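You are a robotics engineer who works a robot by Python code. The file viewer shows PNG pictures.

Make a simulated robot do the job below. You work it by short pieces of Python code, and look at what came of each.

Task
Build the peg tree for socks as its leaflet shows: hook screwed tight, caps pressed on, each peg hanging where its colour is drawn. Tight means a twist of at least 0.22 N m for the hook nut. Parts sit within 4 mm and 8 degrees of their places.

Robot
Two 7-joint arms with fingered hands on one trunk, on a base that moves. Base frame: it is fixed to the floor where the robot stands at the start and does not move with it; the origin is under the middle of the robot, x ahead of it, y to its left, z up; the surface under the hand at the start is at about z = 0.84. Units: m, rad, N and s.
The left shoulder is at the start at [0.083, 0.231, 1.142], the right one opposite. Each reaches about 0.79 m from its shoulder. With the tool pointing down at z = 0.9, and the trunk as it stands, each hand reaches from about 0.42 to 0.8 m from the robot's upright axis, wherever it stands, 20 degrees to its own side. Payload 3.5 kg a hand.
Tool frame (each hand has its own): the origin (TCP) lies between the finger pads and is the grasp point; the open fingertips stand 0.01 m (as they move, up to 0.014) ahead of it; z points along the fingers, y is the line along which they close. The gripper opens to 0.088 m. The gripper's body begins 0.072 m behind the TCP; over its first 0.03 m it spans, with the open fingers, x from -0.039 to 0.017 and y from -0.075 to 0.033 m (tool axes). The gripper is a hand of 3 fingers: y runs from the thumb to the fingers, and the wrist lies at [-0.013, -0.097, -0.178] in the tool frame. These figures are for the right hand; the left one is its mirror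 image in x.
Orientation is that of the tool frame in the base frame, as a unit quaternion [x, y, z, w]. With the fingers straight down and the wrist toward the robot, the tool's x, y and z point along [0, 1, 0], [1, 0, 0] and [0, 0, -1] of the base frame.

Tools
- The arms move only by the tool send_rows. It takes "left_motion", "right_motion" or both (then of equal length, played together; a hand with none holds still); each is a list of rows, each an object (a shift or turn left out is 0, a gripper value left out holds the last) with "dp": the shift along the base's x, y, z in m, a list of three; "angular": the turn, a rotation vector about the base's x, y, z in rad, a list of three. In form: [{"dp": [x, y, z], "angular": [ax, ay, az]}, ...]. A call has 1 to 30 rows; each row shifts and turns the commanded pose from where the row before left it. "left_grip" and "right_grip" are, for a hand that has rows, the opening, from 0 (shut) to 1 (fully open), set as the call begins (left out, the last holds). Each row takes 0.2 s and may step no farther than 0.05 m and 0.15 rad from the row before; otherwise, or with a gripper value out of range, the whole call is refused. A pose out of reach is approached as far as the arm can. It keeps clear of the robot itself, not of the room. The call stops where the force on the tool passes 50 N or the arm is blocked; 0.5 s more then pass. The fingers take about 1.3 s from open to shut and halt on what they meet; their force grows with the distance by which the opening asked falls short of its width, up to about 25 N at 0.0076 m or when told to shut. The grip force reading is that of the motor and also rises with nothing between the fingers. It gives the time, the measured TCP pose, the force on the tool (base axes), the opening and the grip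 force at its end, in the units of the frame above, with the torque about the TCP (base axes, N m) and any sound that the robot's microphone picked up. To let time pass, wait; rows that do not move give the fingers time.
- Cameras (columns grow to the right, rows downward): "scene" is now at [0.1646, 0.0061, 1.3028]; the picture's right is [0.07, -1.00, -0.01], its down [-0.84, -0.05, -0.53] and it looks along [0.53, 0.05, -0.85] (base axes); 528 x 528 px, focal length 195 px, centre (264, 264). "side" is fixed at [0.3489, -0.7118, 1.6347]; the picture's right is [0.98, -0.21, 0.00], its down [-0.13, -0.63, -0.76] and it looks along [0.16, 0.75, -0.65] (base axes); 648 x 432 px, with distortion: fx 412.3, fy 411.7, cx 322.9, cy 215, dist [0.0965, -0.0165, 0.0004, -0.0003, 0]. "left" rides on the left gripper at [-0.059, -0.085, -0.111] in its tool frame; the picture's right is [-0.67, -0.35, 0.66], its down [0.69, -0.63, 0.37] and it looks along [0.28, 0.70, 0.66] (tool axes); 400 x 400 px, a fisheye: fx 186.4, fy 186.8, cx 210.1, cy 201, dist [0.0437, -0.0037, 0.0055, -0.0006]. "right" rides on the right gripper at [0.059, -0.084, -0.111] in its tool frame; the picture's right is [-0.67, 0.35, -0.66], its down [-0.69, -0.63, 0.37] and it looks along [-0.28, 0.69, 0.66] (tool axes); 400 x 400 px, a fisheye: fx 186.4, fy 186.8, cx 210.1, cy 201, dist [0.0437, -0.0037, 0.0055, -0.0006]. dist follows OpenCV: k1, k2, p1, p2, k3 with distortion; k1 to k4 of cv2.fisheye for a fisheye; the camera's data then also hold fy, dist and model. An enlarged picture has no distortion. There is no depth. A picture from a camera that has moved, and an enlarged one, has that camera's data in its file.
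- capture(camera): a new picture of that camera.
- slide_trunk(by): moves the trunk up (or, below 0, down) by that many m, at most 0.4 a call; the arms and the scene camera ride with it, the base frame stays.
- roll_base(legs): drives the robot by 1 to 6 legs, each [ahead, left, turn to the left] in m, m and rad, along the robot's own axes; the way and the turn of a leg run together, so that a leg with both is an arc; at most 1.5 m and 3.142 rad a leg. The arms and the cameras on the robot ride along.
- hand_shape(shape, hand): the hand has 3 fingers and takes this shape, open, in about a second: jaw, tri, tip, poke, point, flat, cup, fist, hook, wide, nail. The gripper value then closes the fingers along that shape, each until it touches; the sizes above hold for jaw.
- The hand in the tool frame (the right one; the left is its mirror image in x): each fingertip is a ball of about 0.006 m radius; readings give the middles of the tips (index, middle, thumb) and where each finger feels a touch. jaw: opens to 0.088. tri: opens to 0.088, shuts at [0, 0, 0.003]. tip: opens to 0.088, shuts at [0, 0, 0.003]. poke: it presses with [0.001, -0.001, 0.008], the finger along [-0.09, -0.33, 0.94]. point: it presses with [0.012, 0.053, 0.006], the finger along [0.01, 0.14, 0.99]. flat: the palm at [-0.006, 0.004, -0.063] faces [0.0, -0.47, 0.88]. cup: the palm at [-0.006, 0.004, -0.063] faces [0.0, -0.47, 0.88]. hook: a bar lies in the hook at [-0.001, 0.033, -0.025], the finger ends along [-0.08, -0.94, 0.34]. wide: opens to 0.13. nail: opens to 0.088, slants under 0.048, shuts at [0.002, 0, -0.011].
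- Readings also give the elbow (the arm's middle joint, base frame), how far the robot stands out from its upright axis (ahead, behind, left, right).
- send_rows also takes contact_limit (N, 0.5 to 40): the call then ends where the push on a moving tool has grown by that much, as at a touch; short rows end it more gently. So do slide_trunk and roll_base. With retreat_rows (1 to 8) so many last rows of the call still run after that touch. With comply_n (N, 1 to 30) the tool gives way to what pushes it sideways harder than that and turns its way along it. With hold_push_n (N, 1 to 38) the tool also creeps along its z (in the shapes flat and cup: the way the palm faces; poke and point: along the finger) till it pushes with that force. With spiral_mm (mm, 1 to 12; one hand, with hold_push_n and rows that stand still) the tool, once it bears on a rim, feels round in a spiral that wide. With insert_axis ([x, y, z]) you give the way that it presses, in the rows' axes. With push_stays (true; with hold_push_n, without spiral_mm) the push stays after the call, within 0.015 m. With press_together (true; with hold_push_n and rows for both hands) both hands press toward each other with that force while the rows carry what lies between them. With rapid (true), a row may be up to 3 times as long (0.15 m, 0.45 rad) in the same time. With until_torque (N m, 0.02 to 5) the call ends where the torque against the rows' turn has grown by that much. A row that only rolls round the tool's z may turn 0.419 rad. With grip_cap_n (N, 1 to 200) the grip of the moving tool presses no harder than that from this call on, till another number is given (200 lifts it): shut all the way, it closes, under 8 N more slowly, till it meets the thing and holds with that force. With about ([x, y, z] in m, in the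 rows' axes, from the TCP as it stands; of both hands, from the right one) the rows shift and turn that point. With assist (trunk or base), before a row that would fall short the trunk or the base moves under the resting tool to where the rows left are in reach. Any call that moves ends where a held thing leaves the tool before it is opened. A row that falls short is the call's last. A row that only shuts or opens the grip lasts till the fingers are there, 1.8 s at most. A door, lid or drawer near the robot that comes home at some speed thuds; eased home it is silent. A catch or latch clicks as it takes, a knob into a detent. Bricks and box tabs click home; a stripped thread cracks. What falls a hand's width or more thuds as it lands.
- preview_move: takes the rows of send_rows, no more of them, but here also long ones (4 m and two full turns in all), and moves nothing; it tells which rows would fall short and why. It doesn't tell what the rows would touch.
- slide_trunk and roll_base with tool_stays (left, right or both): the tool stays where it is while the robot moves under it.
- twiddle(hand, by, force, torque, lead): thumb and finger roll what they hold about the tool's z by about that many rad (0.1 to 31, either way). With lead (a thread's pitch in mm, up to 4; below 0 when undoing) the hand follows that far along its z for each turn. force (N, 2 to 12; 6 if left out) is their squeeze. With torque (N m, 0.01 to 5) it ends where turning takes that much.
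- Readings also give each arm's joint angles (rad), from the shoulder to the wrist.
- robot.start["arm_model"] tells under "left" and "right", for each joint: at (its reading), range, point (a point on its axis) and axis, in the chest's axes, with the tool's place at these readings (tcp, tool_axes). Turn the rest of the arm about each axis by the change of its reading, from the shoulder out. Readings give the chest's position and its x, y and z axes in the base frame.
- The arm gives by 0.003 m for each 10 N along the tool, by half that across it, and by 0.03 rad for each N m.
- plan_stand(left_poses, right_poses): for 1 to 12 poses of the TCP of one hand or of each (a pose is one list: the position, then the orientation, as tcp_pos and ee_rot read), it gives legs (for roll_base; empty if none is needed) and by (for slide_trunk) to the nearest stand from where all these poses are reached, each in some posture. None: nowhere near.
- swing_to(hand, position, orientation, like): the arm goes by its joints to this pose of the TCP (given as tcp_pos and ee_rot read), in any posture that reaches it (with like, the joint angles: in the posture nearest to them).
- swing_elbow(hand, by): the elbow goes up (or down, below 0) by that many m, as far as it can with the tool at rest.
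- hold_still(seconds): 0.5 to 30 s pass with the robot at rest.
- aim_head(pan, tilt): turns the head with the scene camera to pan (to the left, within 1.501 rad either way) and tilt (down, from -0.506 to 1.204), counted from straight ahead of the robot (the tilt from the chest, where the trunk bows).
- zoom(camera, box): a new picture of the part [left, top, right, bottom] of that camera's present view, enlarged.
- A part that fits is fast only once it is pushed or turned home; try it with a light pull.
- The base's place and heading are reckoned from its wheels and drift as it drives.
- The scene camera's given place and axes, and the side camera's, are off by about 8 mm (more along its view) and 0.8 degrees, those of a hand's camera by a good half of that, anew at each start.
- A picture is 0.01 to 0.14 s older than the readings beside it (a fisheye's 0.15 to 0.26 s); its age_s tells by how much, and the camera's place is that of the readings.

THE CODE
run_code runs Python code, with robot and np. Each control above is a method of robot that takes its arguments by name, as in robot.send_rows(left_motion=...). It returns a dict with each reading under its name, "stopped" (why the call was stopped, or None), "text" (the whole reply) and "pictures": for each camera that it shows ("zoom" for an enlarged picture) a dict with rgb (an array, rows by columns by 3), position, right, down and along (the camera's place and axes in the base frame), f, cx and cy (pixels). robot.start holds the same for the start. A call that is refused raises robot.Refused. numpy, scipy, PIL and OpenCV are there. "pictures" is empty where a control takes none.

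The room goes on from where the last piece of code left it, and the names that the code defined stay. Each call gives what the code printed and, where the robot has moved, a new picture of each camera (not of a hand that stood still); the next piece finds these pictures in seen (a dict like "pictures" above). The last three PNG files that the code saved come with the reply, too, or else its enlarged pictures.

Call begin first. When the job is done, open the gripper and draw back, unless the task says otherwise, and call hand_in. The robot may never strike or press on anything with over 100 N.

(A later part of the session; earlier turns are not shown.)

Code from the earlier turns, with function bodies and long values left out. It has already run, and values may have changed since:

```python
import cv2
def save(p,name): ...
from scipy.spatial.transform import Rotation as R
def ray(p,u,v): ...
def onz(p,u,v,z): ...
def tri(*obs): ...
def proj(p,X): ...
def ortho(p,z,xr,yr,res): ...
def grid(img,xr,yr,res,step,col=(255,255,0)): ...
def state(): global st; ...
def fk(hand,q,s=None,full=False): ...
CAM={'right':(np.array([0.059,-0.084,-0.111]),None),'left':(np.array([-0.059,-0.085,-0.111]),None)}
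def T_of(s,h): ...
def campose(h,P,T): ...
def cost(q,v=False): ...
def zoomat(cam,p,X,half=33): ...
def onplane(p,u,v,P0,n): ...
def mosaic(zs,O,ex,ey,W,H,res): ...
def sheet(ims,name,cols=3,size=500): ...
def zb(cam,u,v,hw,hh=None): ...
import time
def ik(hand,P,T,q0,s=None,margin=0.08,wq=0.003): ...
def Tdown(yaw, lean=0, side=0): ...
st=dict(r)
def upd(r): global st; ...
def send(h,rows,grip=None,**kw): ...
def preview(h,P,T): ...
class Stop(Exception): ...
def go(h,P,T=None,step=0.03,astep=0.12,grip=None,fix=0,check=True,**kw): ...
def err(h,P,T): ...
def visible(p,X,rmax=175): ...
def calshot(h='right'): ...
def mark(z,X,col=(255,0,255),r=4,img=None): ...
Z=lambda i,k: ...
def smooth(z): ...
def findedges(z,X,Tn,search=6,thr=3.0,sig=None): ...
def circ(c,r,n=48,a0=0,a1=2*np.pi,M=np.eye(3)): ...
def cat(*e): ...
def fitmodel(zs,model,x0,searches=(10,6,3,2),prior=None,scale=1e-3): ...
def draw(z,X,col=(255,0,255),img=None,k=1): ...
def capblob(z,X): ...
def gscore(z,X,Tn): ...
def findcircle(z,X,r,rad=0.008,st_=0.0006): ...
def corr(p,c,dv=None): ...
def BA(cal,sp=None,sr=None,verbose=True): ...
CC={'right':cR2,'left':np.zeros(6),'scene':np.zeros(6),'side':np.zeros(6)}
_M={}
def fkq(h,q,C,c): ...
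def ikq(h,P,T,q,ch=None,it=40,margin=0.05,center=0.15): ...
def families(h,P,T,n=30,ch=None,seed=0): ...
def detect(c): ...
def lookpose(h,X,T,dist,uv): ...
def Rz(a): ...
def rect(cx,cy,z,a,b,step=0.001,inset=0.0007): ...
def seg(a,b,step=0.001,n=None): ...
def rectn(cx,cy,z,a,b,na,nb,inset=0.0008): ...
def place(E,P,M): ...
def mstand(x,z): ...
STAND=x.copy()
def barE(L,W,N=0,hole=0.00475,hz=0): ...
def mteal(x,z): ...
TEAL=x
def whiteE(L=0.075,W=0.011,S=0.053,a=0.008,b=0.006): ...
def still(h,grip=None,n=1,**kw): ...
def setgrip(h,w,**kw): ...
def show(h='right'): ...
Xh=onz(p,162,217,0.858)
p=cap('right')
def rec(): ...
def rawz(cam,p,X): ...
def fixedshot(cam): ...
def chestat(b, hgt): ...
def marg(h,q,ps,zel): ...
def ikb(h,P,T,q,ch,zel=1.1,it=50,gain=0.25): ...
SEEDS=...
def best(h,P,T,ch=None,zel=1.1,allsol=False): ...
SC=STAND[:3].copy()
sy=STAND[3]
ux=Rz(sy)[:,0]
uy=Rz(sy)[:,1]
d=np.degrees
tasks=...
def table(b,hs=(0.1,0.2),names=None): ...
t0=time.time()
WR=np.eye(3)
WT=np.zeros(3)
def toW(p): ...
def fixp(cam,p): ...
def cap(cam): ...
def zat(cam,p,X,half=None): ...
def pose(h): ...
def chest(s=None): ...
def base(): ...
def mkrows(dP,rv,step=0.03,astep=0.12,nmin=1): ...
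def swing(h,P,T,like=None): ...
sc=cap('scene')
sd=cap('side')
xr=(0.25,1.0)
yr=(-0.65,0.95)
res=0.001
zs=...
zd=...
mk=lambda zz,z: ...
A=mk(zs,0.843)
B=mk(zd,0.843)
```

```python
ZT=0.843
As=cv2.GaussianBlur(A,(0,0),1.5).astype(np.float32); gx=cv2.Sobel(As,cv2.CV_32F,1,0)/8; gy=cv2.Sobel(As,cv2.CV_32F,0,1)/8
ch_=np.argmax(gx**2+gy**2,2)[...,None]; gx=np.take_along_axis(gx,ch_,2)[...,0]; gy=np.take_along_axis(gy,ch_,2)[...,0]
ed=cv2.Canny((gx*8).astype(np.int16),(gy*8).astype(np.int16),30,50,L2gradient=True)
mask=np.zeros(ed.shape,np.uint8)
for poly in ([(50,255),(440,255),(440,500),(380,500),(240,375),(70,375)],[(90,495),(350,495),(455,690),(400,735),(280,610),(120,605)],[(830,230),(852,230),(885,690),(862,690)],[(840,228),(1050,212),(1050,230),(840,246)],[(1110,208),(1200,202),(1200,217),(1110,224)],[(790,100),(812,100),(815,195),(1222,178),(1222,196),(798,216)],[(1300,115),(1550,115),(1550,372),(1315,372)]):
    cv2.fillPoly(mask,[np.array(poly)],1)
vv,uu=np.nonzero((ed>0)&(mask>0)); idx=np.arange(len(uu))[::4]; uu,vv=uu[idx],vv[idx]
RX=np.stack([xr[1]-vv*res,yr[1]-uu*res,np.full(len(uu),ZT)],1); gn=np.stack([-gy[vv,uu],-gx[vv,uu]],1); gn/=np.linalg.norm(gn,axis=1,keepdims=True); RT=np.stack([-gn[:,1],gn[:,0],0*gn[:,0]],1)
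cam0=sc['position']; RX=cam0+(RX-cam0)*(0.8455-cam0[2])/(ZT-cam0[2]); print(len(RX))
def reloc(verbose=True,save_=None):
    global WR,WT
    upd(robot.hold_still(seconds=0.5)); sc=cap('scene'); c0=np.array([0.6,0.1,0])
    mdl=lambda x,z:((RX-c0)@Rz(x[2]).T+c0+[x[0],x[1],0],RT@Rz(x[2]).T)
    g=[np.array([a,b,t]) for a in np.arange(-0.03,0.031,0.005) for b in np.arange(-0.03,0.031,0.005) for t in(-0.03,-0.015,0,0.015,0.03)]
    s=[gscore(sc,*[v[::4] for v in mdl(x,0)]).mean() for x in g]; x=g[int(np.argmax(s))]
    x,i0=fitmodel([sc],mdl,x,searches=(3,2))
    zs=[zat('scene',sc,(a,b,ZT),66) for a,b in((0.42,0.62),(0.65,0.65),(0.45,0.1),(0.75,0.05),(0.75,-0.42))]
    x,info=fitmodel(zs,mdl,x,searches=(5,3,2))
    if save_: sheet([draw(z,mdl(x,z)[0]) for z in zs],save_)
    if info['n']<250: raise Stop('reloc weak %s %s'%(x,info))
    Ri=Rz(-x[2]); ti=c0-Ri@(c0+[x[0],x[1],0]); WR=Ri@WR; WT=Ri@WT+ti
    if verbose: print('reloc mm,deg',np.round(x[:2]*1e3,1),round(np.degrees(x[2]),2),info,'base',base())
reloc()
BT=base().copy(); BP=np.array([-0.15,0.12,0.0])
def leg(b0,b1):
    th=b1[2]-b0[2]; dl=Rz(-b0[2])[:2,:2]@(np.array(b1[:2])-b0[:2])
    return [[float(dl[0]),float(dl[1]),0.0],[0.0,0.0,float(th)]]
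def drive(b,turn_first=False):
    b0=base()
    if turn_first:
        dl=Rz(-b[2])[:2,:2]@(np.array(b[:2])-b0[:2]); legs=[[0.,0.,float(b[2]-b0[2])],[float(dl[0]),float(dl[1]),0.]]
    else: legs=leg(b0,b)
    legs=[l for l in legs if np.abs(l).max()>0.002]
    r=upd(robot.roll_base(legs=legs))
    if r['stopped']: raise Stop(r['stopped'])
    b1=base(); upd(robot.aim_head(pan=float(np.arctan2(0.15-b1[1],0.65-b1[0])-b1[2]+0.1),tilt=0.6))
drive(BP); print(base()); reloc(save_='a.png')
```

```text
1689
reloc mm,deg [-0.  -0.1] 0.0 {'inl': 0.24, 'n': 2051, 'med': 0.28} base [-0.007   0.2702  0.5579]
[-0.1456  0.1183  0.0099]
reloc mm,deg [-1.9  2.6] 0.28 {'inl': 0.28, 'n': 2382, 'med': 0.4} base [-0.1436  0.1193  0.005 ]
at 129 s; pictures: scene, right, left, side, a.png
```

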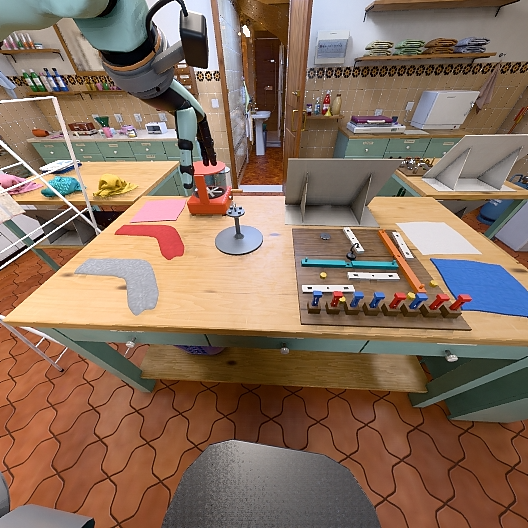

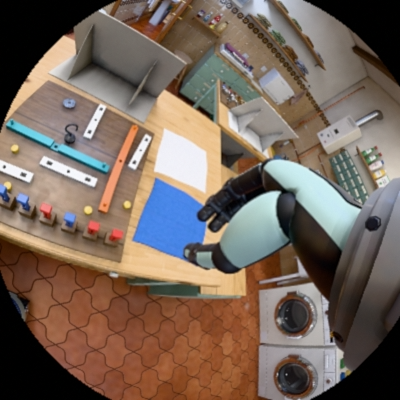

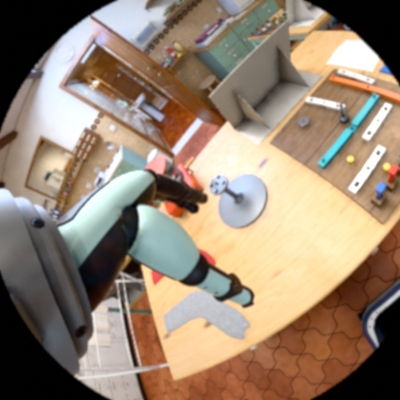

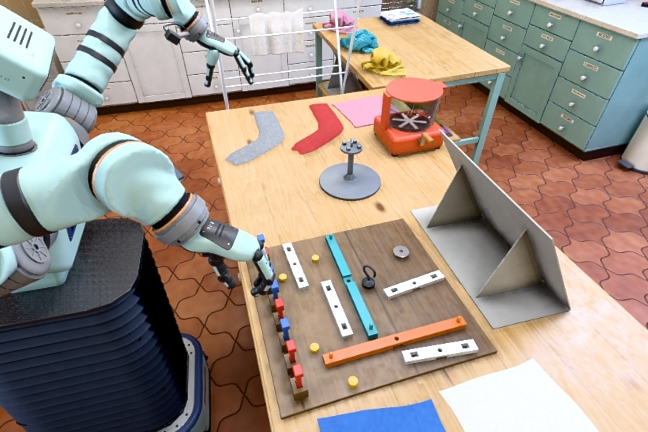

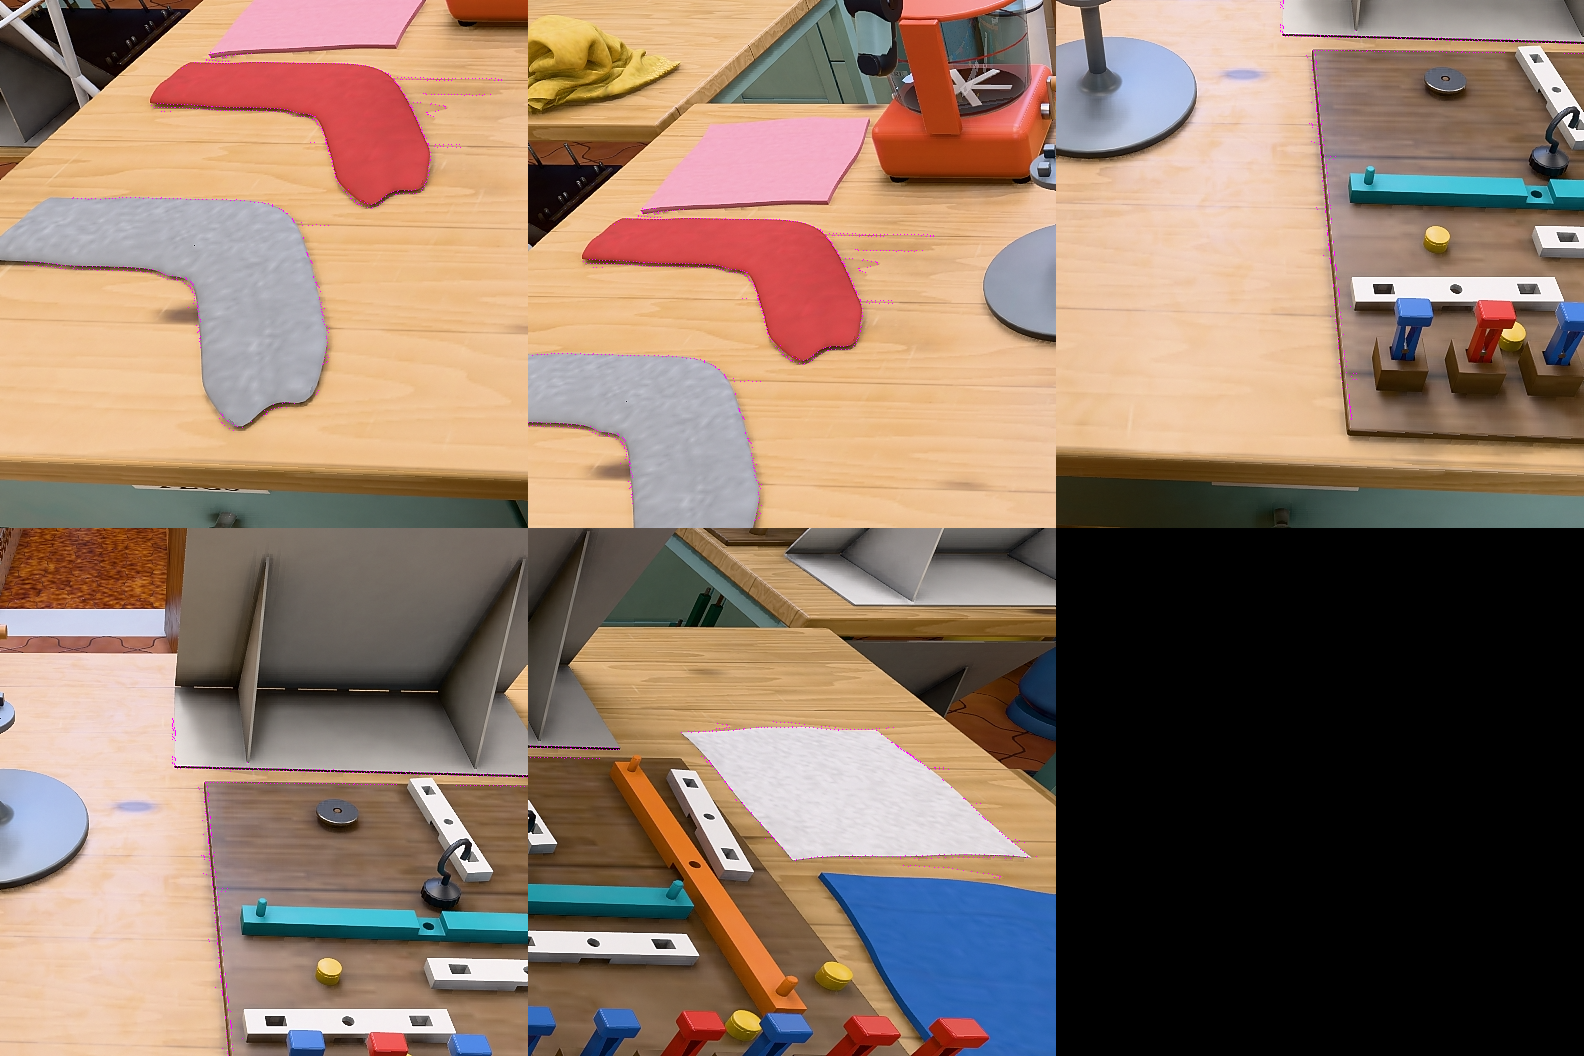

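```python
def hover(h,P,T,zel=None,fam=None,verbose=True):
    P=np.array(P,float); sols=best(h,P,T,zel=zel or max(1.08,min(P[2]+0.1,1.16)),allsol=True)
    q0=np.array(st[h+'_joint angles'])
    if fam: sols=[s for s in sols if np.sign(s[1][5])==fam]
    if not sols: raise Stop('no posture')
    m,q,el=max(sols,key=lambda s:min(s[0],0.5)-0.04*np.abs(s[1]-q0).sum())
    C,c=chest(); path=[fkq(h,q0+(q-q0)*t,C,c) for t in np.linspace(0,1,21)]
    zmin=min(p[0][2] for p in path); emin=min(p[2][3,2] for p in path)
    if verbose: print('swing margin %.2f'%m,np.round(q,2),'path min z %.3f elbow %.3f'%(zmin,emin))
    if zmin<min(P[2],pose(h)[0][2])-0.03 or emin<1.03: raise Stop('swing dips')
    return swing(h,P,T,q)
hover('right',(0.56,-0.1,1.04),Tdown(-0.3),fam=-1); show()
upd(robot.hold_still(seconds=0.5))
Xh=np.array([0.5806,-0.1048,0.885]); p=cap('right')
hz=[zat('right',p,Xh),zat('scene',cap('scene'),Xh),zat('side',cap('side'),Xh)]
def crop(z,X,hw=70,k=4):
    u,v=np.round(proj(z,np.array(X,float))).astype(int); pad=cv2.copyMakeBorder(z['rgb'],hw*3,hw*3,hw*3,hw*3,0)
    im=cv2.resize(pad[v+2*hw:v+4*hw,u+2*hw:u+4*hw],None,fx=k,fy=k,interpolation=cv2.INTER_CUBIC)
    d={kk:vv for kk,vv in z.items() if kk[0]!='_'}; d.update(rgb=im,f=z['f']*k,cx=(z['cx']-(u-hw)+0.5)*k-0.5,cy=(z['cy']-(v-hw)+0.5)*k-0.5); return d
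hc=[crop(z,Xh,90,3) for z in hz]; sheet(hc,'a.png')
```

```text
swing margin 0.74 [ 1.89  0.87 -1.56  1.08  1.75 -1.38  1.39] path min z 1.003 elbow 1.160
Traceback (most recent call last):
  File "code44", line 13, in <module>
    hover('right',(0.56,-0.1,1.04),Tdown(-0.3),fam=-1); show()
    ~~~~~^^^^^^^^^^^^^^^^^^^^^^^^^^^^^^^^^^^^^^^^^^^^^
  File "code44", line 11, in hover
    if zmin<min(P[2],pose(h)[0][2])-0.03 or emin<1.03: raise Stop('swing dips')
                                                       ^^^^^^^^^^^^^^^^^^^^^^^^
Stop: swing dips
at 129 s; pictures: none, as the robot has not moved
```

```python
def hover(h,P,T,up=0.06,zsafe=1.04,zel=None,fam=None,verbose=True,Pq=None):
    P=np.array(P,float); Pq=P if Pq is None else np.array(Pq,float); zel=zel or max(1.08,min(Pq[2]+0.15,1.16)); sols=best(h,Pq,T,zel=zel,allsol=True)
    q0=np.array(st[h+'_joint angles'])
    if fam: sols=[s for s in sols if np.sign(s[1][5])==fam]
    if not sols: raise Stop('no posture')
    m,q,el=max(sols,key=lambda s:min(s[0],0.5)-0.04*np.abs(s[1]-q0).sum())
    ch=chest(); q,e,m2,ps=ikb(h,P+[0,0,up],T,q,ch,zel,it=12,gain=0.05)
    if e>0.002: raise Stop('hover point out of reach')
    path=[fkq(h,q0+(q-q0)*t,*ch) for t in np.linspace(0,1,21)]
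    zmin=min(p[0][2] for p in path); emin=min(p[2][3,2] for p in path)
    if verbose: print('swing margin %.2f %.2f'%(m,m2),np.round(q,2),'path min z %.3f elbow %.3f'%(zmin,emin))
    if zmin<zsafe or emin<1.05: raise Stop('swing dips')
    r=swing(h,P+[0,0,up],T,q)
    if up: r=go(h,P,T,step=0.015)
    return r
hover('right',(0.56,-0.1,1.02),Tdown(-0.3),up=0.08,fam=-1); show()
upd(robot.hold_still(seconds=0.5))
Xh=np.array([0.5806,-0.1048,0.885]); p=cap('right')
hz=[zat('right',p,Xh),zat('scene',cap('scene'),Xh),zat('side',cap('side'),Xh)]
def crop(z,X,hw=70,k=4):
    u,v=np.round(proj(z,np.array(X,float))).astype(int); pad=cv2.copyMakeBorder(z['rgb'],hw*3,hw*3,hw*3,hw*3,0)
    im=cv2.resize(pad[v+2*hw:v+4*hw,u+2*hw:u+4*hw],None,fx=k,fy=k,interpolation=cv2.INTER_CUBIC)
    d={kk:vv for kk,vv in z.items() if kk[0]!='_'}; d.update(rgb=im,f=z['f']*k,cx=(z['cx']-(u-hw)+0.5)*k-0.5,cy=(z['cy']-(v-hw)+0.5)*k-0.5); return d
hc=[crop(z,Xh,90,3) for z in hz]; sheet(hc,'a.png')
```

```text
swing margin 0.65 0.78 [ 2.03  0.85 -1.64  0.98  1.91 -1.43  1.31] path min z 1.034 elbow 1.171
Traceback (most recent call last):
  File "code45", line 17, in <module>
    hover('right',(0.56,-0.1,1.02),Tdown(-0.3),up=0.08,fam=-1); show()
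    ~~~~~^^^^^^^^^^^^^^^^^^^^^^^^^^^^^^^^^^^^^^^^^^^^^^^^^^^^^
  File "code45", line 13, in hover
    if zmin<zsafe or emin<1.05: raise Stop('swing dips')
                                ^^^^^^^^^^^^^^^^^^^^^^^^
Stop: swing dips
at 129 s; pictures: none, as the robot has not moved
```

```python
hover('right',(0.56,-0.1,1.02),Tdown(-0.3),up=0.08,fam=-1,zsafe=1.02); show()
upd(robot.hold_still(seconds=0.5))
Xh=np.array([0.5806,-0.1048,0.885]); p=cap('right')
hz=[zat('right',p,Xh),zat('scene',cap('scene'),Xh),zat('side',cap('side'),Xh)]
def crop(z,X,hw=70,k=4):
    u,v=np.round(proj(z,np.array(X,float))).astype(int); pad=cv2.copyMakeBorder(z['rgb'],hw*3,hw*3,hw*3,hw*3,0)
    im=cv2.resize(pad[v+2*hw:v+4*hw,u+2*hw:u+4*hw],None,fx=k,fy=k,interpolation=cv2.INTER_CUBIC)
    d={kk:vv for kk,vv in z.items() if kk[0]!='_'}; d.update(rgb=im,f=z['f']*k,cx=(z['cx']-(u-hw)+0.5)*k-0.5,cy=(z['cy']-(v-hw)+0.5)*k-0.5); return d
hc=[crop(z,Xh,90,3) for z in hz]; sheet(hc,'a.png')
```

```text
swing margin 0.65 0.78 [ 2.03  0.85 -1.64  0.98  1.91 -1.43  1.31] path min z 1.034 elbow 1.171
tcp [0.5611, -0.0965, 1.0183] F [-0.2, -0.1, -0.3] Tq [-0.02, -0.01, -0.03] w 0.0224 gf 0.0 tips [[0.0053, 0.0164, 0.0033], [-0.0088, 0.0174, 0.0027], [-0.0003, -0.0179, 0.0017]] q [1.902, 0.894, -1.637, 1.141, 1.74, -1.311, 1.428] elbow [0.2095, -0.2223, 1.2148] stop None
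   right joints allow a turn about the tool's z of: [0.873, -1.222]
at 135 s; pictures: scene, right, side, a.png
```

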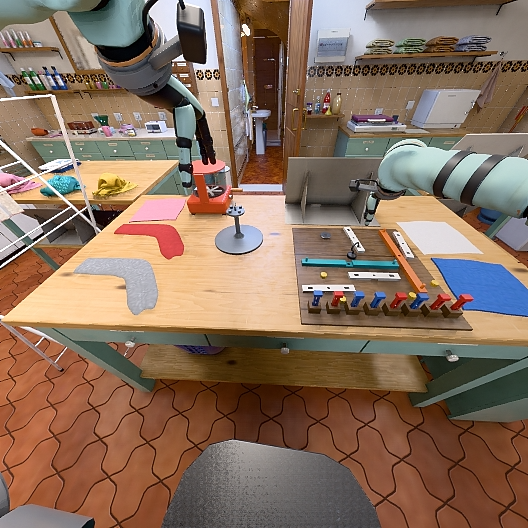

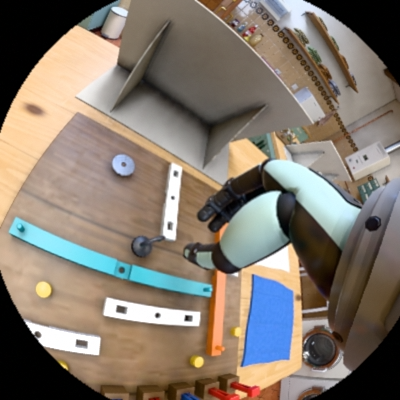

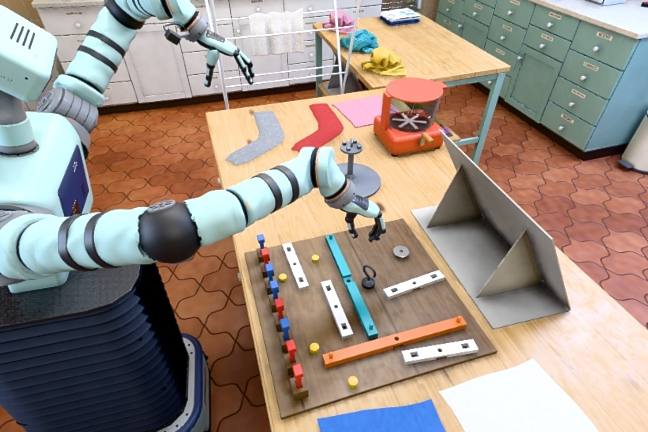

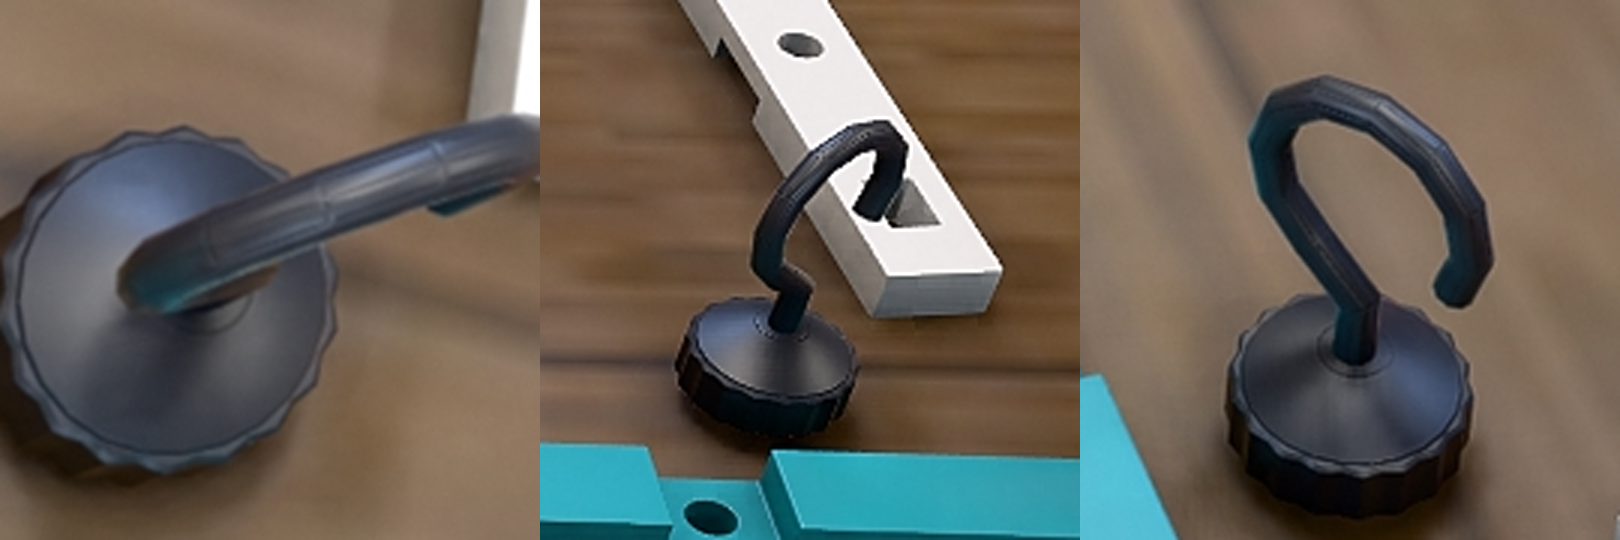

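```python
a,b,c=hc
nut,e=tri((a,171,297),(b,228,350),(c,270,377)); print('nut top',nut,e)
for n,o in dict(top=((b,332,133),(c,252,92)),end=((b,330,212),(c,375,297)),elb=((b,226,272),(c,198,192)),shank=((b,246,322),(c,274,353)),bend=((b,256,288),(c,281,305)),far=((b,350,165),(c,397,255))).items():
    X,e=tri(*o); print(n,np.round((X-nut)*1e3,1),e)
x,info=fitmodel(hz,lambda x,z:circ(x[:3],x[3],60),[*nut,0.0155],searches=(4,2)); print(x,info)
print('radius by width',[np.linalg.norm(onz(z,*p1,nut[2])-onz(z,*p2,nut[2]))/2 for z,p1,p2 in((a,(178,126),(150,476)),(c,(146,410),(394,400)))])
print('bottom',tri((c,272,518),(b,222,438)))
sheet([mark(z,[[*nut[:2],zz] for zz in(0.849,0.861,0.92,0.93)]+list(circ([*nut[:2],0.849],0.0165,20)[0]),r=2) for z in hc],'a.png')
```

```text
nut top [ 0.5825 -0.1038  0.8624] [0.0003, 0.0006, 0.0005]
top [-6.5 -0.7 58.8] [0.001, 0.001]
end [  8.6 -12.6  28.7] [0.0011, 0.0011]
elb [-8.9 10.2 27.3] [0.0, 0.0]
shank [-0.1 -1.3  7. ] [0.0009, 0.0009]
bend [ 0.3 -0.8 15.6] [0.0007, 0.0007]
far [ 10.5 -13.9  38.4] [0.0015, 0.0015]
[ 0.5825 -0.104   0.8624  0.0155] {'inl': 0.66, 'n': 119, 'med': 0.55}
radius by width [np.float64(0.016367037203497886), np.float64(0.016566857529824536)]
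bottom (array([ 0.5827, -0.1089,  0.8391]), [0.0003, 0.0003])
at 135 s; pictures: a.png
```

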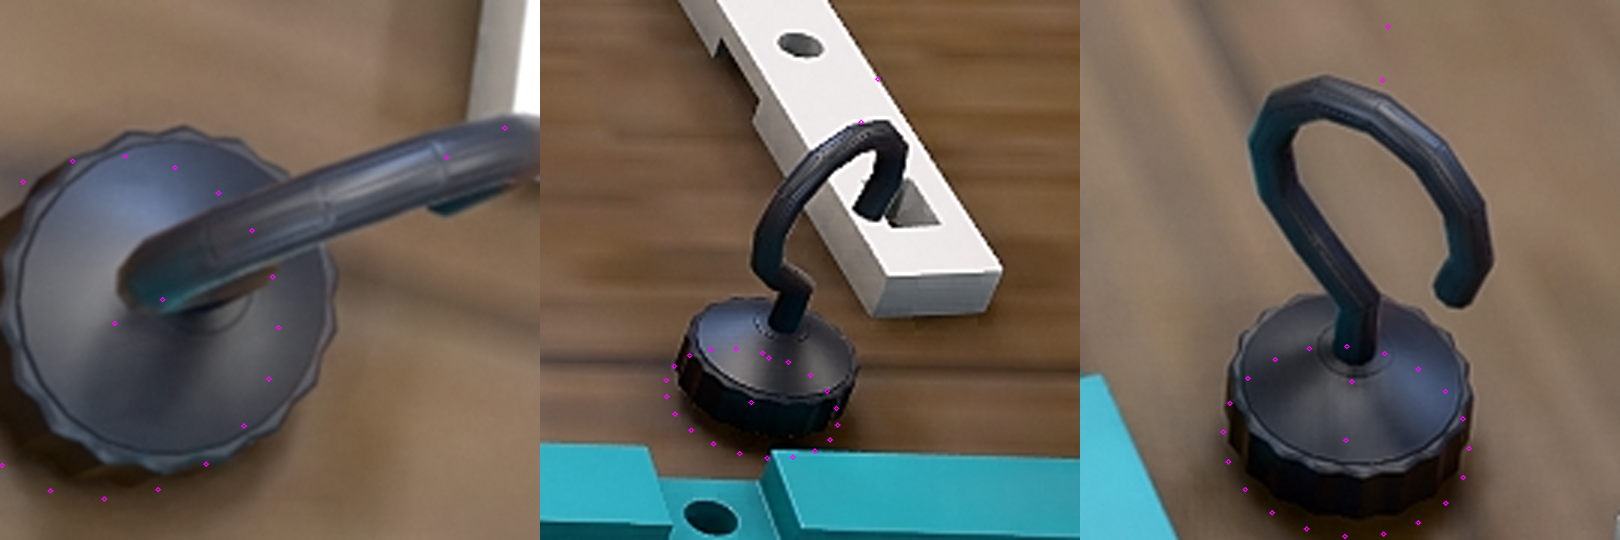

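```python
HOOK=np.array([0.5825,-0.104,0.8624])
T=Tdown(np.radians(30)); Pg=np.r_[HOOK[:2],0.861]+0.001*T[:,0]
print(best('right',Pg,T,zel=1.05))
setgrip('right',0.05)
go('right',Pg+[0,0,0.12],T,step=0.015,astep=0.08); show()
r=go('right',Pg+[0,0,0.03],T,step=0.01,contact_limit=4); show()
upd(robot.hold_still(seconds=0.5))
p=cap('right'); z=zat('right',p,HOOK,45)
x,info=fitmodel([z],lambda x,z:circ([x[0],x[1],HOOK[2]],0.0155,60),HOOK[:2],searches=(8,4,2)); print(x,info)
ims=[draw(z,circ([*x,HOOK[2]],0.0155,60)[0]),zat('scene',cap('scene'),HOOK+[0,0,0.04]),zat('side',cap('side'),HOOK+[0,0,0.04])]; sheet(ims,'a.png')
```

```text
(0.45943792674020917, array([ 1.5293,  0.7108, -1.4805,  0.6594, -1.3795,  0.8517,  2.5113]), array([ 0.2264, -0.2038,  1.0984]))
tcp [0.5791, -0.1031, 0.9818] F [-0.1, 0.3, -0.3] Tq [0.01, 0.01, -0.01] w 0.0483 gf 0.0 tips [[0.0052, 0.0314, 0.0023], [-0.008, 0.0314, 0.0028], [0.0005, -0.0314, 0.0023]] q [1.639, 0.838, -1.241, 0.815, 2.059, -1.162, 0.075] elbow [0.2168, -0.2279, 1.1485] stop None
   right joints allow a turn about the tool's z of: [1.571, -0.175]
tcp [0.5816, -0.1013, 0.8915] F [0.5, 0.1, -1.2] Tq [0.0, -0.03, 0.04] w 0.0483 gf 0.0 tips [[0.0052, 0.0314, 0.0023], [-0.008, 0.0314, 0.0028], [0.0005, -0.0314, 0.0023]] q [1.503, 0.764, -1.26, 0.763, 1.998, -0.981, -0.037] elbow [0.2176, -0.2203, 1.105] stop None
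   right joints allow a turn about the tool's z of: [1.571, -0.175]
[ 0.5823 -0.1039] {'inl': 0.53, 'n': 32, 'med': 0.49}
at 144 s; pictures: scene, right, side, a.png
```

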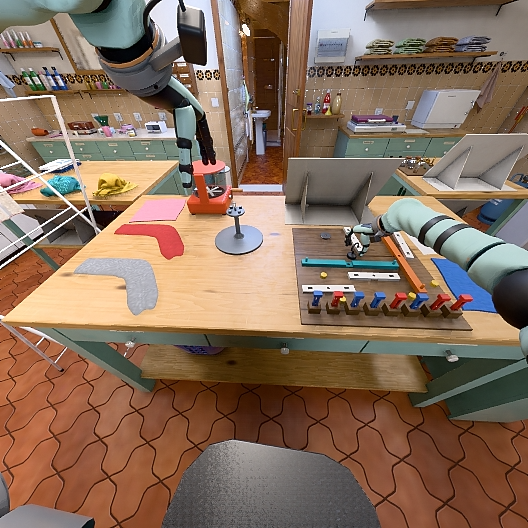

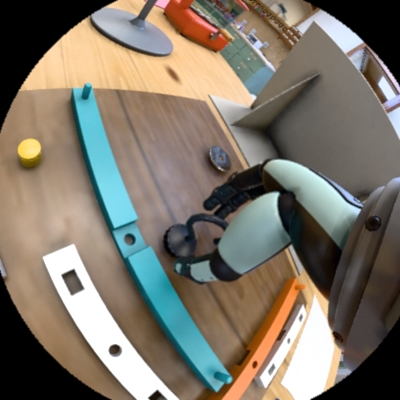

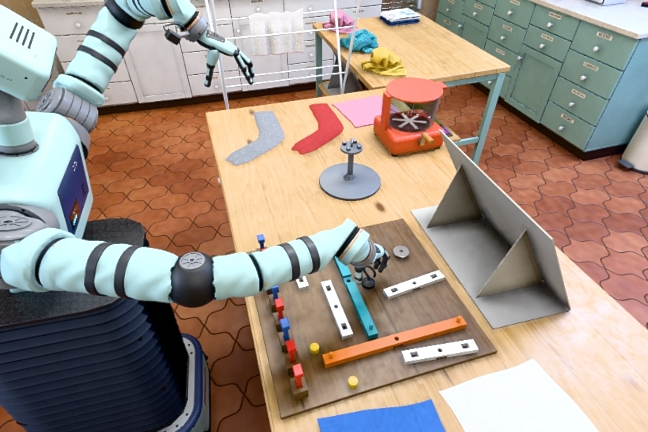

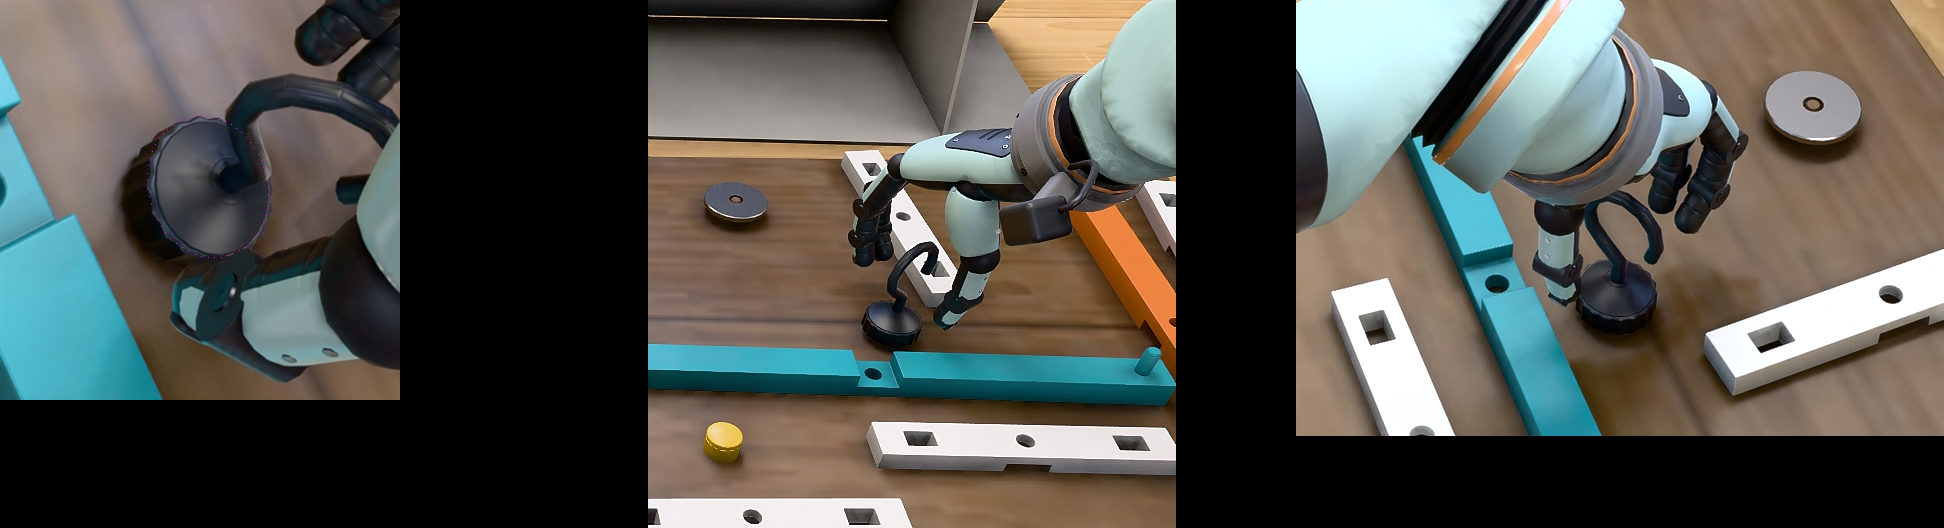

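```python
def tpose(h,p=None):
    p=toW(corr(p or robot.capture(camera=h)['pictures'][h],np.zeros(6))); A=np.array([p['right'],p['down'],p['along']]).T
    T=A@CAM[h][1].T; return p['position']-T@CAM[h][0],T
def mv(h,dP,rv=(0,0,0),step=0.01,astep=0.05,grip=None,**kw):
    rows=mkrows(dP,rv,step,astep)
    while rows:
        r=send(h,rows[:30],grip,**kw); rows=rows[30:]
        if r['stopped']:
            if not kw: raise Stop(r['stopped'])
            break
    return r
def fine(h,P,T,**kw):
    P0,T0=tpose(h); return mv(h,np.array(P)-P0,R.from_matrix(T@T0.T).as_rotvec(),**kw)
def terr(h,P,T):
    P0,T0=tpose(h); return np.round((P0-P)*1000,1),np.round(np.degrees(R.from_matrix(T0@T.T).as_rotvec()),2)
setgrip('right',0.043)
fine('right',Pg+[0,0,0.015],T,contact_limit=4); print(terr('right',Pg+[0,0,0.015],T),st['stopped'])
fine('right',Pg,T,step=0.005,contact_limit=4); print(terr('right',Pg,T)); show()
if not st['stopped']:
    setgrip('right',0,grip_cap_n=15); show()
    mv('right',(0,0,0.04),step=0.008); upd(robot.hold_still(seconds=0.5)); show()
    P,T0=tpose('right'); sheet([zat('right',cap('right'),P,45),zat('scene',cap('scene'),P+[0,0,0.02]),zat('side',cap('side'),P+[0,0,0.02])],'a.png')
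```

```text
(array([-0.8,  1.9, -0.1]), array([ 0.06, -0.26, -0.32])) None
(array([-0.2, -1.8,  2.1]), array([ 0.04, -0.23,  0.2 ]))
tcp [0.5814, -0.1008, 0.8617] F [0.4, -0.8, -0.7] Tq [-0.02, -0.01, -0.01] w 0.0424 gf 0.1 tips [[0.0051, 0.0281, 0.0033], [-0.0091, 0.027, 0.0026], [-0.0006, -0.0275, 0.0018]] q [1.454, 0.735, -1.246, 0.735, 1.974, -0.927, -0.082] elbow [0.2178, -0.2154, 1.0886] stop None
   right joints allow a turn about the tool's z of: [1.396, -0.175]
tcp [0.5814, -0.1012, 0.8617] F [0.1, 0.8, 0.4] Tq [-0.03, 0.02, -0.01] w 0.025 gf 10.8 tips [[0.0047, 0.0154, 0.0034], [-0.0092, 0.0163, 0.0029], [-0.0001, -0.0205, 0.0018]] q [1.454, 0.735, -1.246, 0.735, 1.974, -0.927, -0.082] elbow [0.2175, -0.2198, 1.0881] stop None
   left_mean force: [0.14, -0.11, -0.11]
   right_mean force: [0.03, 0.05, 0.07]
   right_touch: [[0.0031, 0.0124, 0.0036], [-0.0077, 0.0115, 0.0035], [-0.0014, -0.0167, 0.0026]]
   right joints allow a turn about the tool's z of: [1.396, -0.175]
tcp [0.5817, -0.1, 0.9031] F [-0.6, 0.5, -0.5] Tq [0.0, 0.04, 0.01] w 0.0212 gf 14.7 tips [[0.0064, 0.0151, 0.0038], [-0.0093, 0.0159, 0.0028], [0.0017, -0.02, 0.002]] q [1.508, 0.78, -1.234, 0.785, 1.981, -1.005, -0.012] elbow [0.2202, -0.2268, 1.1092] stop None
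   left_mean force: [-0.14, -0.16, -0.03]
   right_mean force: [0.13, 0.13, 0.08]
   right_touch: [[0.0036, 0.0121, 0.004], [-0.0082, 0.0118, 0.0034], [0.0011, -0.0157, 0.0017]]
at 150 s; pictures: scene, right, side, a.png
```

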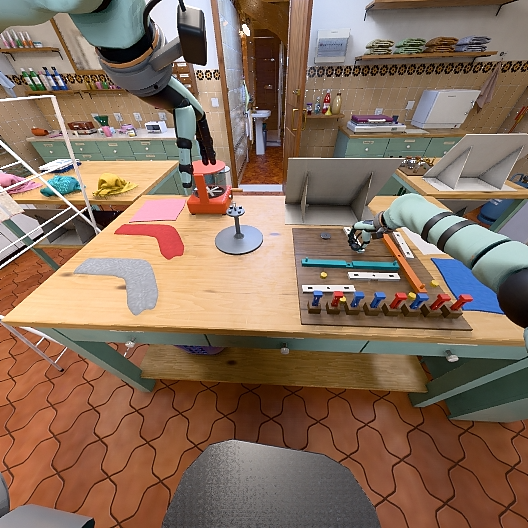

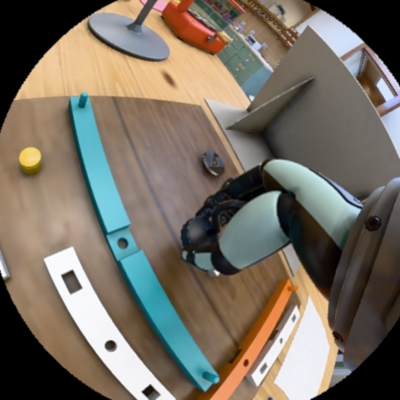

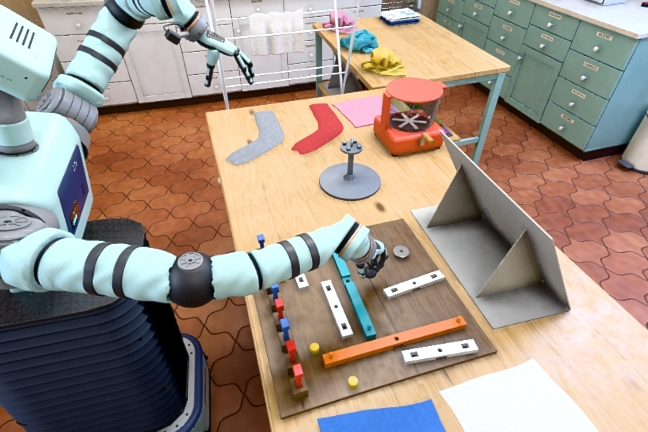

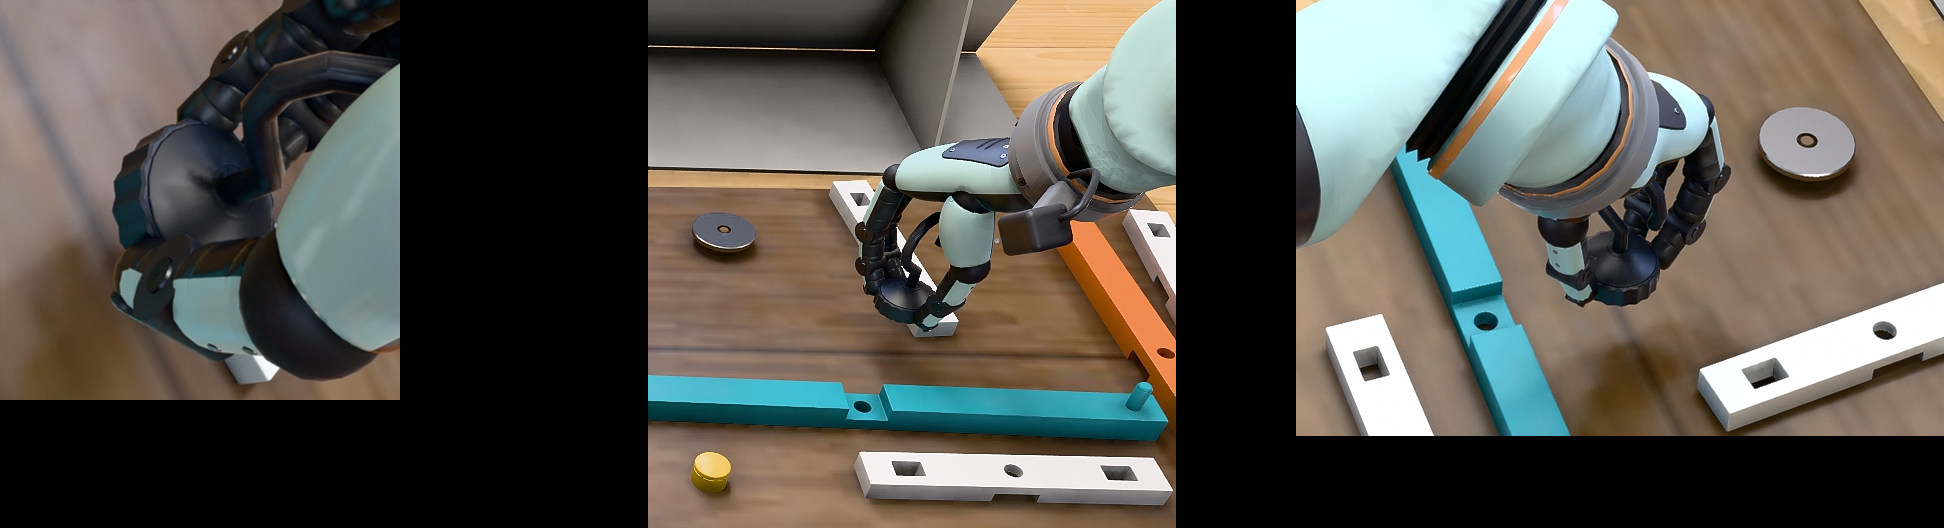

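```python
T=Tdown(np.radians(12)); Pn=np.array([0.595,-0.012,0.903])
go('right',Pn,T,step=0.012,astep=0.06); show()
mv('right',(0,0,-0.03),step=0.01)
r=mv('right',(0,0,-0.02),step=0.002,contact_limit=2.0); show()
if r['stopped']:
    still('right',n=2); show()
    setgrip('right',0.046); mv('right',(0,0,0.02),step=0.005); mv('right',(0,0,0.1),step=0.012); show()
```

```text
tcp [0.5928, -0.0108, 0.9018] F [0.2, 0.1, -1.3] Tq [0.01, -0.02, -0.01] w 0.0212 gf 14.8 tips [[0.0064, 0.0151, 0.0038], [-0.0093, 0.0159, 0.0028], [0.0017, -0.02, 0.002]] q [1.653, 0.6, -1.489, 0.791, 1.717, -0.927, 0.681] elbow [0.2358, -0.1633, 1.1225] stop None
   right_touch: [[0.0042, 0.0121, 0.0031], [-0.0081, 0.0117, 0.0034], [0.0004, -0.0157, 0.0013]]
   right joints allow a turn about the tool's z of: [0.873, -0.349]
tcp [0.5939, -0.0106, 0.8629] F [-0.7, -0.1, 0.1] Tq [0.03, 0.0, 0.0] w 0.0212 gf 14.8 tips [[0.0064, 0.0151, 0.0038], [-0.0093, 0.0159, 0.0028], [0.0017, -0.02, 0.002]] q [1.588, 0.543, -1.48, 0.714, 1.677, -0.859, 0.632] elbow [0.2363, -0.1496, 1.1015] stop stopped in row 7 (right hand): the force on the tool changed by as much as was asked; the commanded pose now lies on the row's line, as far along as the tool got
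   right_touch: [[0.004, 0.0112, 0.0036], [-0.0084, 0.012, 0.0034], [-0.0004, -0.0162, 0.0029]]
   right joints allow a turn about the tool's z of: [0.698, -0.349]
tcp [0.5939, -0.0106, 0.8629] F [-0.8, -0.3, 0.2] Tq [-0.01, 0.01, -0.02] w 0.0212 gf 15.0 tips [[0.0064, 0.0151, 0.0038], [-0.0093, 0.0159, 0.0028], [0.0017, -0.02, 0.002]] q [1.588, 0.543, -1.48, 0.714, 1.677, -0.859, 0.632] elbow [0.2363, -0.1496, 1.1015] stop None
   left_mean force: [0.18, -0.25, 0.24]
   right_mean force: [0.01, 0.04, 0.59]
   right_touch: [[0.0042, 0.0126, 0.0029], [-0.0079, 0.0126, 0.0029], [0.0004, -0.0165, 0.0023]]
   right joints allow a turn about the tool's z of: [0.698, -0.349]
tcp [0.5913, -0.0108, 0.9813] F [0.3, 0.0, -0.5] Tq [0.01, -0.06, 0.02] w 0.0453 gf 0.0 tips [[0.004, 0.0292, 0.0044], [-0.009, 0.0293, 0.0026], [0.0001, -0.0309, 0.0028]] q [1.747, 0.653, -1.395, 0.824, 1.775, -1.112, 0.709] elbow [0.236, -0.1679, 1.1605] stop None
   right joints allow a turn about the tool's z of: [0.873, -0.524]
at 162 s; pictures: scene, right, side
```

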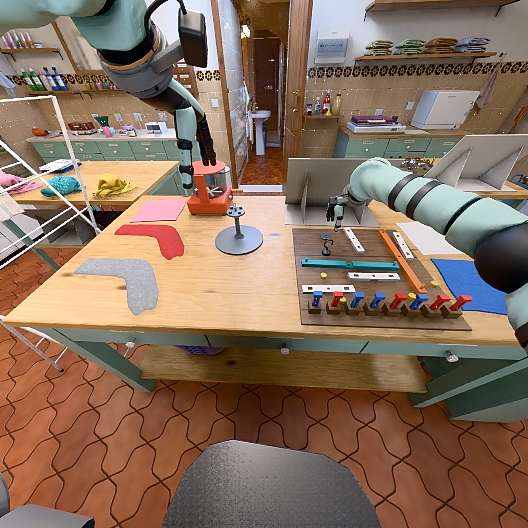

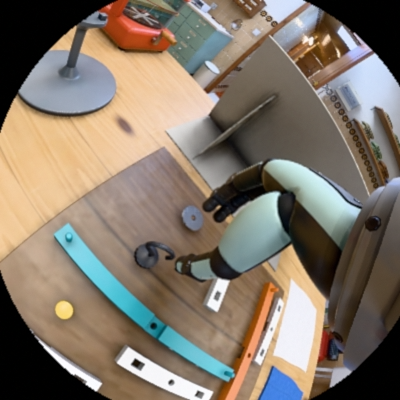

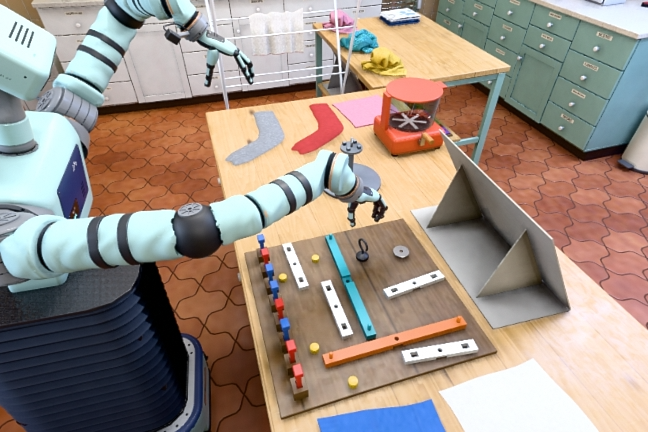

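```python
yaw=TEAL[3]-np.pi/2; T=Tdown(yaw); Pg=np.array([*TEAL[:2],0.8605])-0.04*T[:,0]
setgrip('right',0.036)
go('right',Pg+[0,0,0.13],T,step=0.015); go('right',Pg+[0,0,0.04],T,step=0.012); show()
TE=cat(barE(0.159,0.0109,0.0115,hz=-0.008))
def fitpose(zs,E,P,M,dof='xyzr',searches=(10,5,3,2),prior=None):
    # returns refined P,M ; dof letters: x y z (world shifts) a b (tilts about world x,y) r (yaw)
    ix=['xyzabr'.index(c) for c in dof]
    def pm(x):
        v=np.zeros(6); v[ix]=x; return P+v[:3],R.from_rotvec(v[3:]).as_matrix()@M
    def model(x,z): return place(E(z) if callable(E) else E,*pm(x))
    x,info=fitmodel(zs,model,np.zeros(len(ix)),searches,prior=None if prior is None else np.array(prior))
    return (*pm(x),info)
def yawof(M): return np.arctan2(M[1,0],M[0,0])
def shot(Xs,cam='right',half=None,wait=0.5):
    if wait: upd(robot.hold_still(seconds=wait))
    p=cap(cam); return [zat(cam,p,X,half) for X in Xs]
cum=np.zeros(3); log=[]
for dP in [(0,0,0),(0.0005,0,0),(0.0005,0,0),(0,0.001,0),(-0.001,0,0),(0,-0.001,0),(0,0,-0.01),(0,0,-0.01),(0,0,0.02)]:
    if np.any(dP): mv('right',dP,step=0.005)
    cum+=dP
    zs=shot([TEAL[:3],TEAL[:3]+0.06*T[:,0],TEAL[:3]-0.09*T[:,0]],half=40)
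    Pb,Mb,info=fitpose(zs,TE,TEAL[:3],Rz(TEAL[3]))
    Pc,Tc=tpose('right'); true=Pc-(Pb-TEAL[:3]); o=Pg+[0,0,0.04]+cum
    print('cmd',cum*1e3,'true-cmd',np.round((true-o)*1e3,2),'cam-true',np.round((Pc-true)*1e3,2),'read-true',np.round((pose('right')[0]-true)*1e3,2),'yaw',round(d(yawof(Mb)-TEAL[3]),2),info)
sheet([draw(z,place(TE,Pb,Mb)[0]) for z in zs],'a.png')
```

```text
tcp [0.5383, -0.125, 0.9022] F [-0.1, 0.1, -0.6] Tq [0.0, -0.02, 0.01] w 0.0365 gf 0.0 tips [[0.0045, 0.0232, 0.0029], [-0.0091, 0.0236, 0.0029], [-0.0002, -0.024, 0.0021]] q [1.592, 1.009, -1.525, 1.281, 1.534, -0.93, 0.99] elbow [0.1939, -0.2751, 1.1513] stop None
   right joints allow a turn about the tool's z of: [1.571, -1.047]
cmd [0. 0. 0.] true-cmd [ 2.11 -1.28  0.  ] cam-true [-0.34  0.95  0.77] read-true [-3.03  1.45  2.1 ] yaw -0.72 {'inl': 0.24, 'n': 195, 'med': 0.52}
cmd [0.5 0.  0. ] true-cmd [ 3.29 -1.45 -0.98] cam-true [-1.76  1.44  0.01] read-true [-1.91  1.1   1.08] yaw -0.62 {'inl': 0.24, 'n': 198, 'med': 0.56}
cmd [1. 0. 0.] true-cmd [ 2.8  -1.52 -0.94] cam-true [-1.77  1.5  -0.02] read-true [-1.93  1.17  1.04] yaw -0.62 {'inl': 0.24, 'n': 195, 'med': 0.56}
cmd [1. 1. 0.] true-cmd [ 2.14 -0.78 -0.86] cam-true [-1.12  0.67 -0.01] read-true [-2.16  0.44  0.16] yaw -0.65 {'inl': 0.23, 'n': 190, 'med': 0.59}
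cmd [0. 1. 0.] true-cmd [ 2.59 -1.33 -0.68] cam-true [-1.71  0.9   0.45] read-true [-2.5   1.39  0.68] yaw -0.68 {'inl': 0.24, 'n': 195, 'med': 0.55}
cmd [0. 0. 0.] true-cmd [ 2.07 -0.83 -0.67] cam-true [-2.06  1.58  0.65] read-true [-1.59  0.39  0.37] yaw -0.63 {'inl': 0.24, 'n': 192, 'med': 0.55}
cmd [  0.   0. -10.] true-cmd [ 1.98 -1.08 -0.47] cam-true [-1.5   0.31  1.93] read-true [-2.    1.24  1.87] yaw -0.53 {'inl': 0.22, 'n': 181, 'med': 0.62}
cmd [  0.   0. -20.] true-cmd [ 1.78 -0.76 -1.25] cam-true [-1.6   1.58 -0.22] read-true [-0.8   1.21  0.75] yaw -0.69 {'inl': 0.21, 'n': 168, 'med': 0.62}
cmd [0. 0. 0.] true-cmd [ 1.72 -1.25 -0.29] cam-true [-1.38  2.16  1.25] read-true [-2.14  1.91  0.99] yaw -0.67 {'inl': 0.25, 'n': 202, 'med': 0.49}
at 177 s; pictures: scene, right, side, a.png
```

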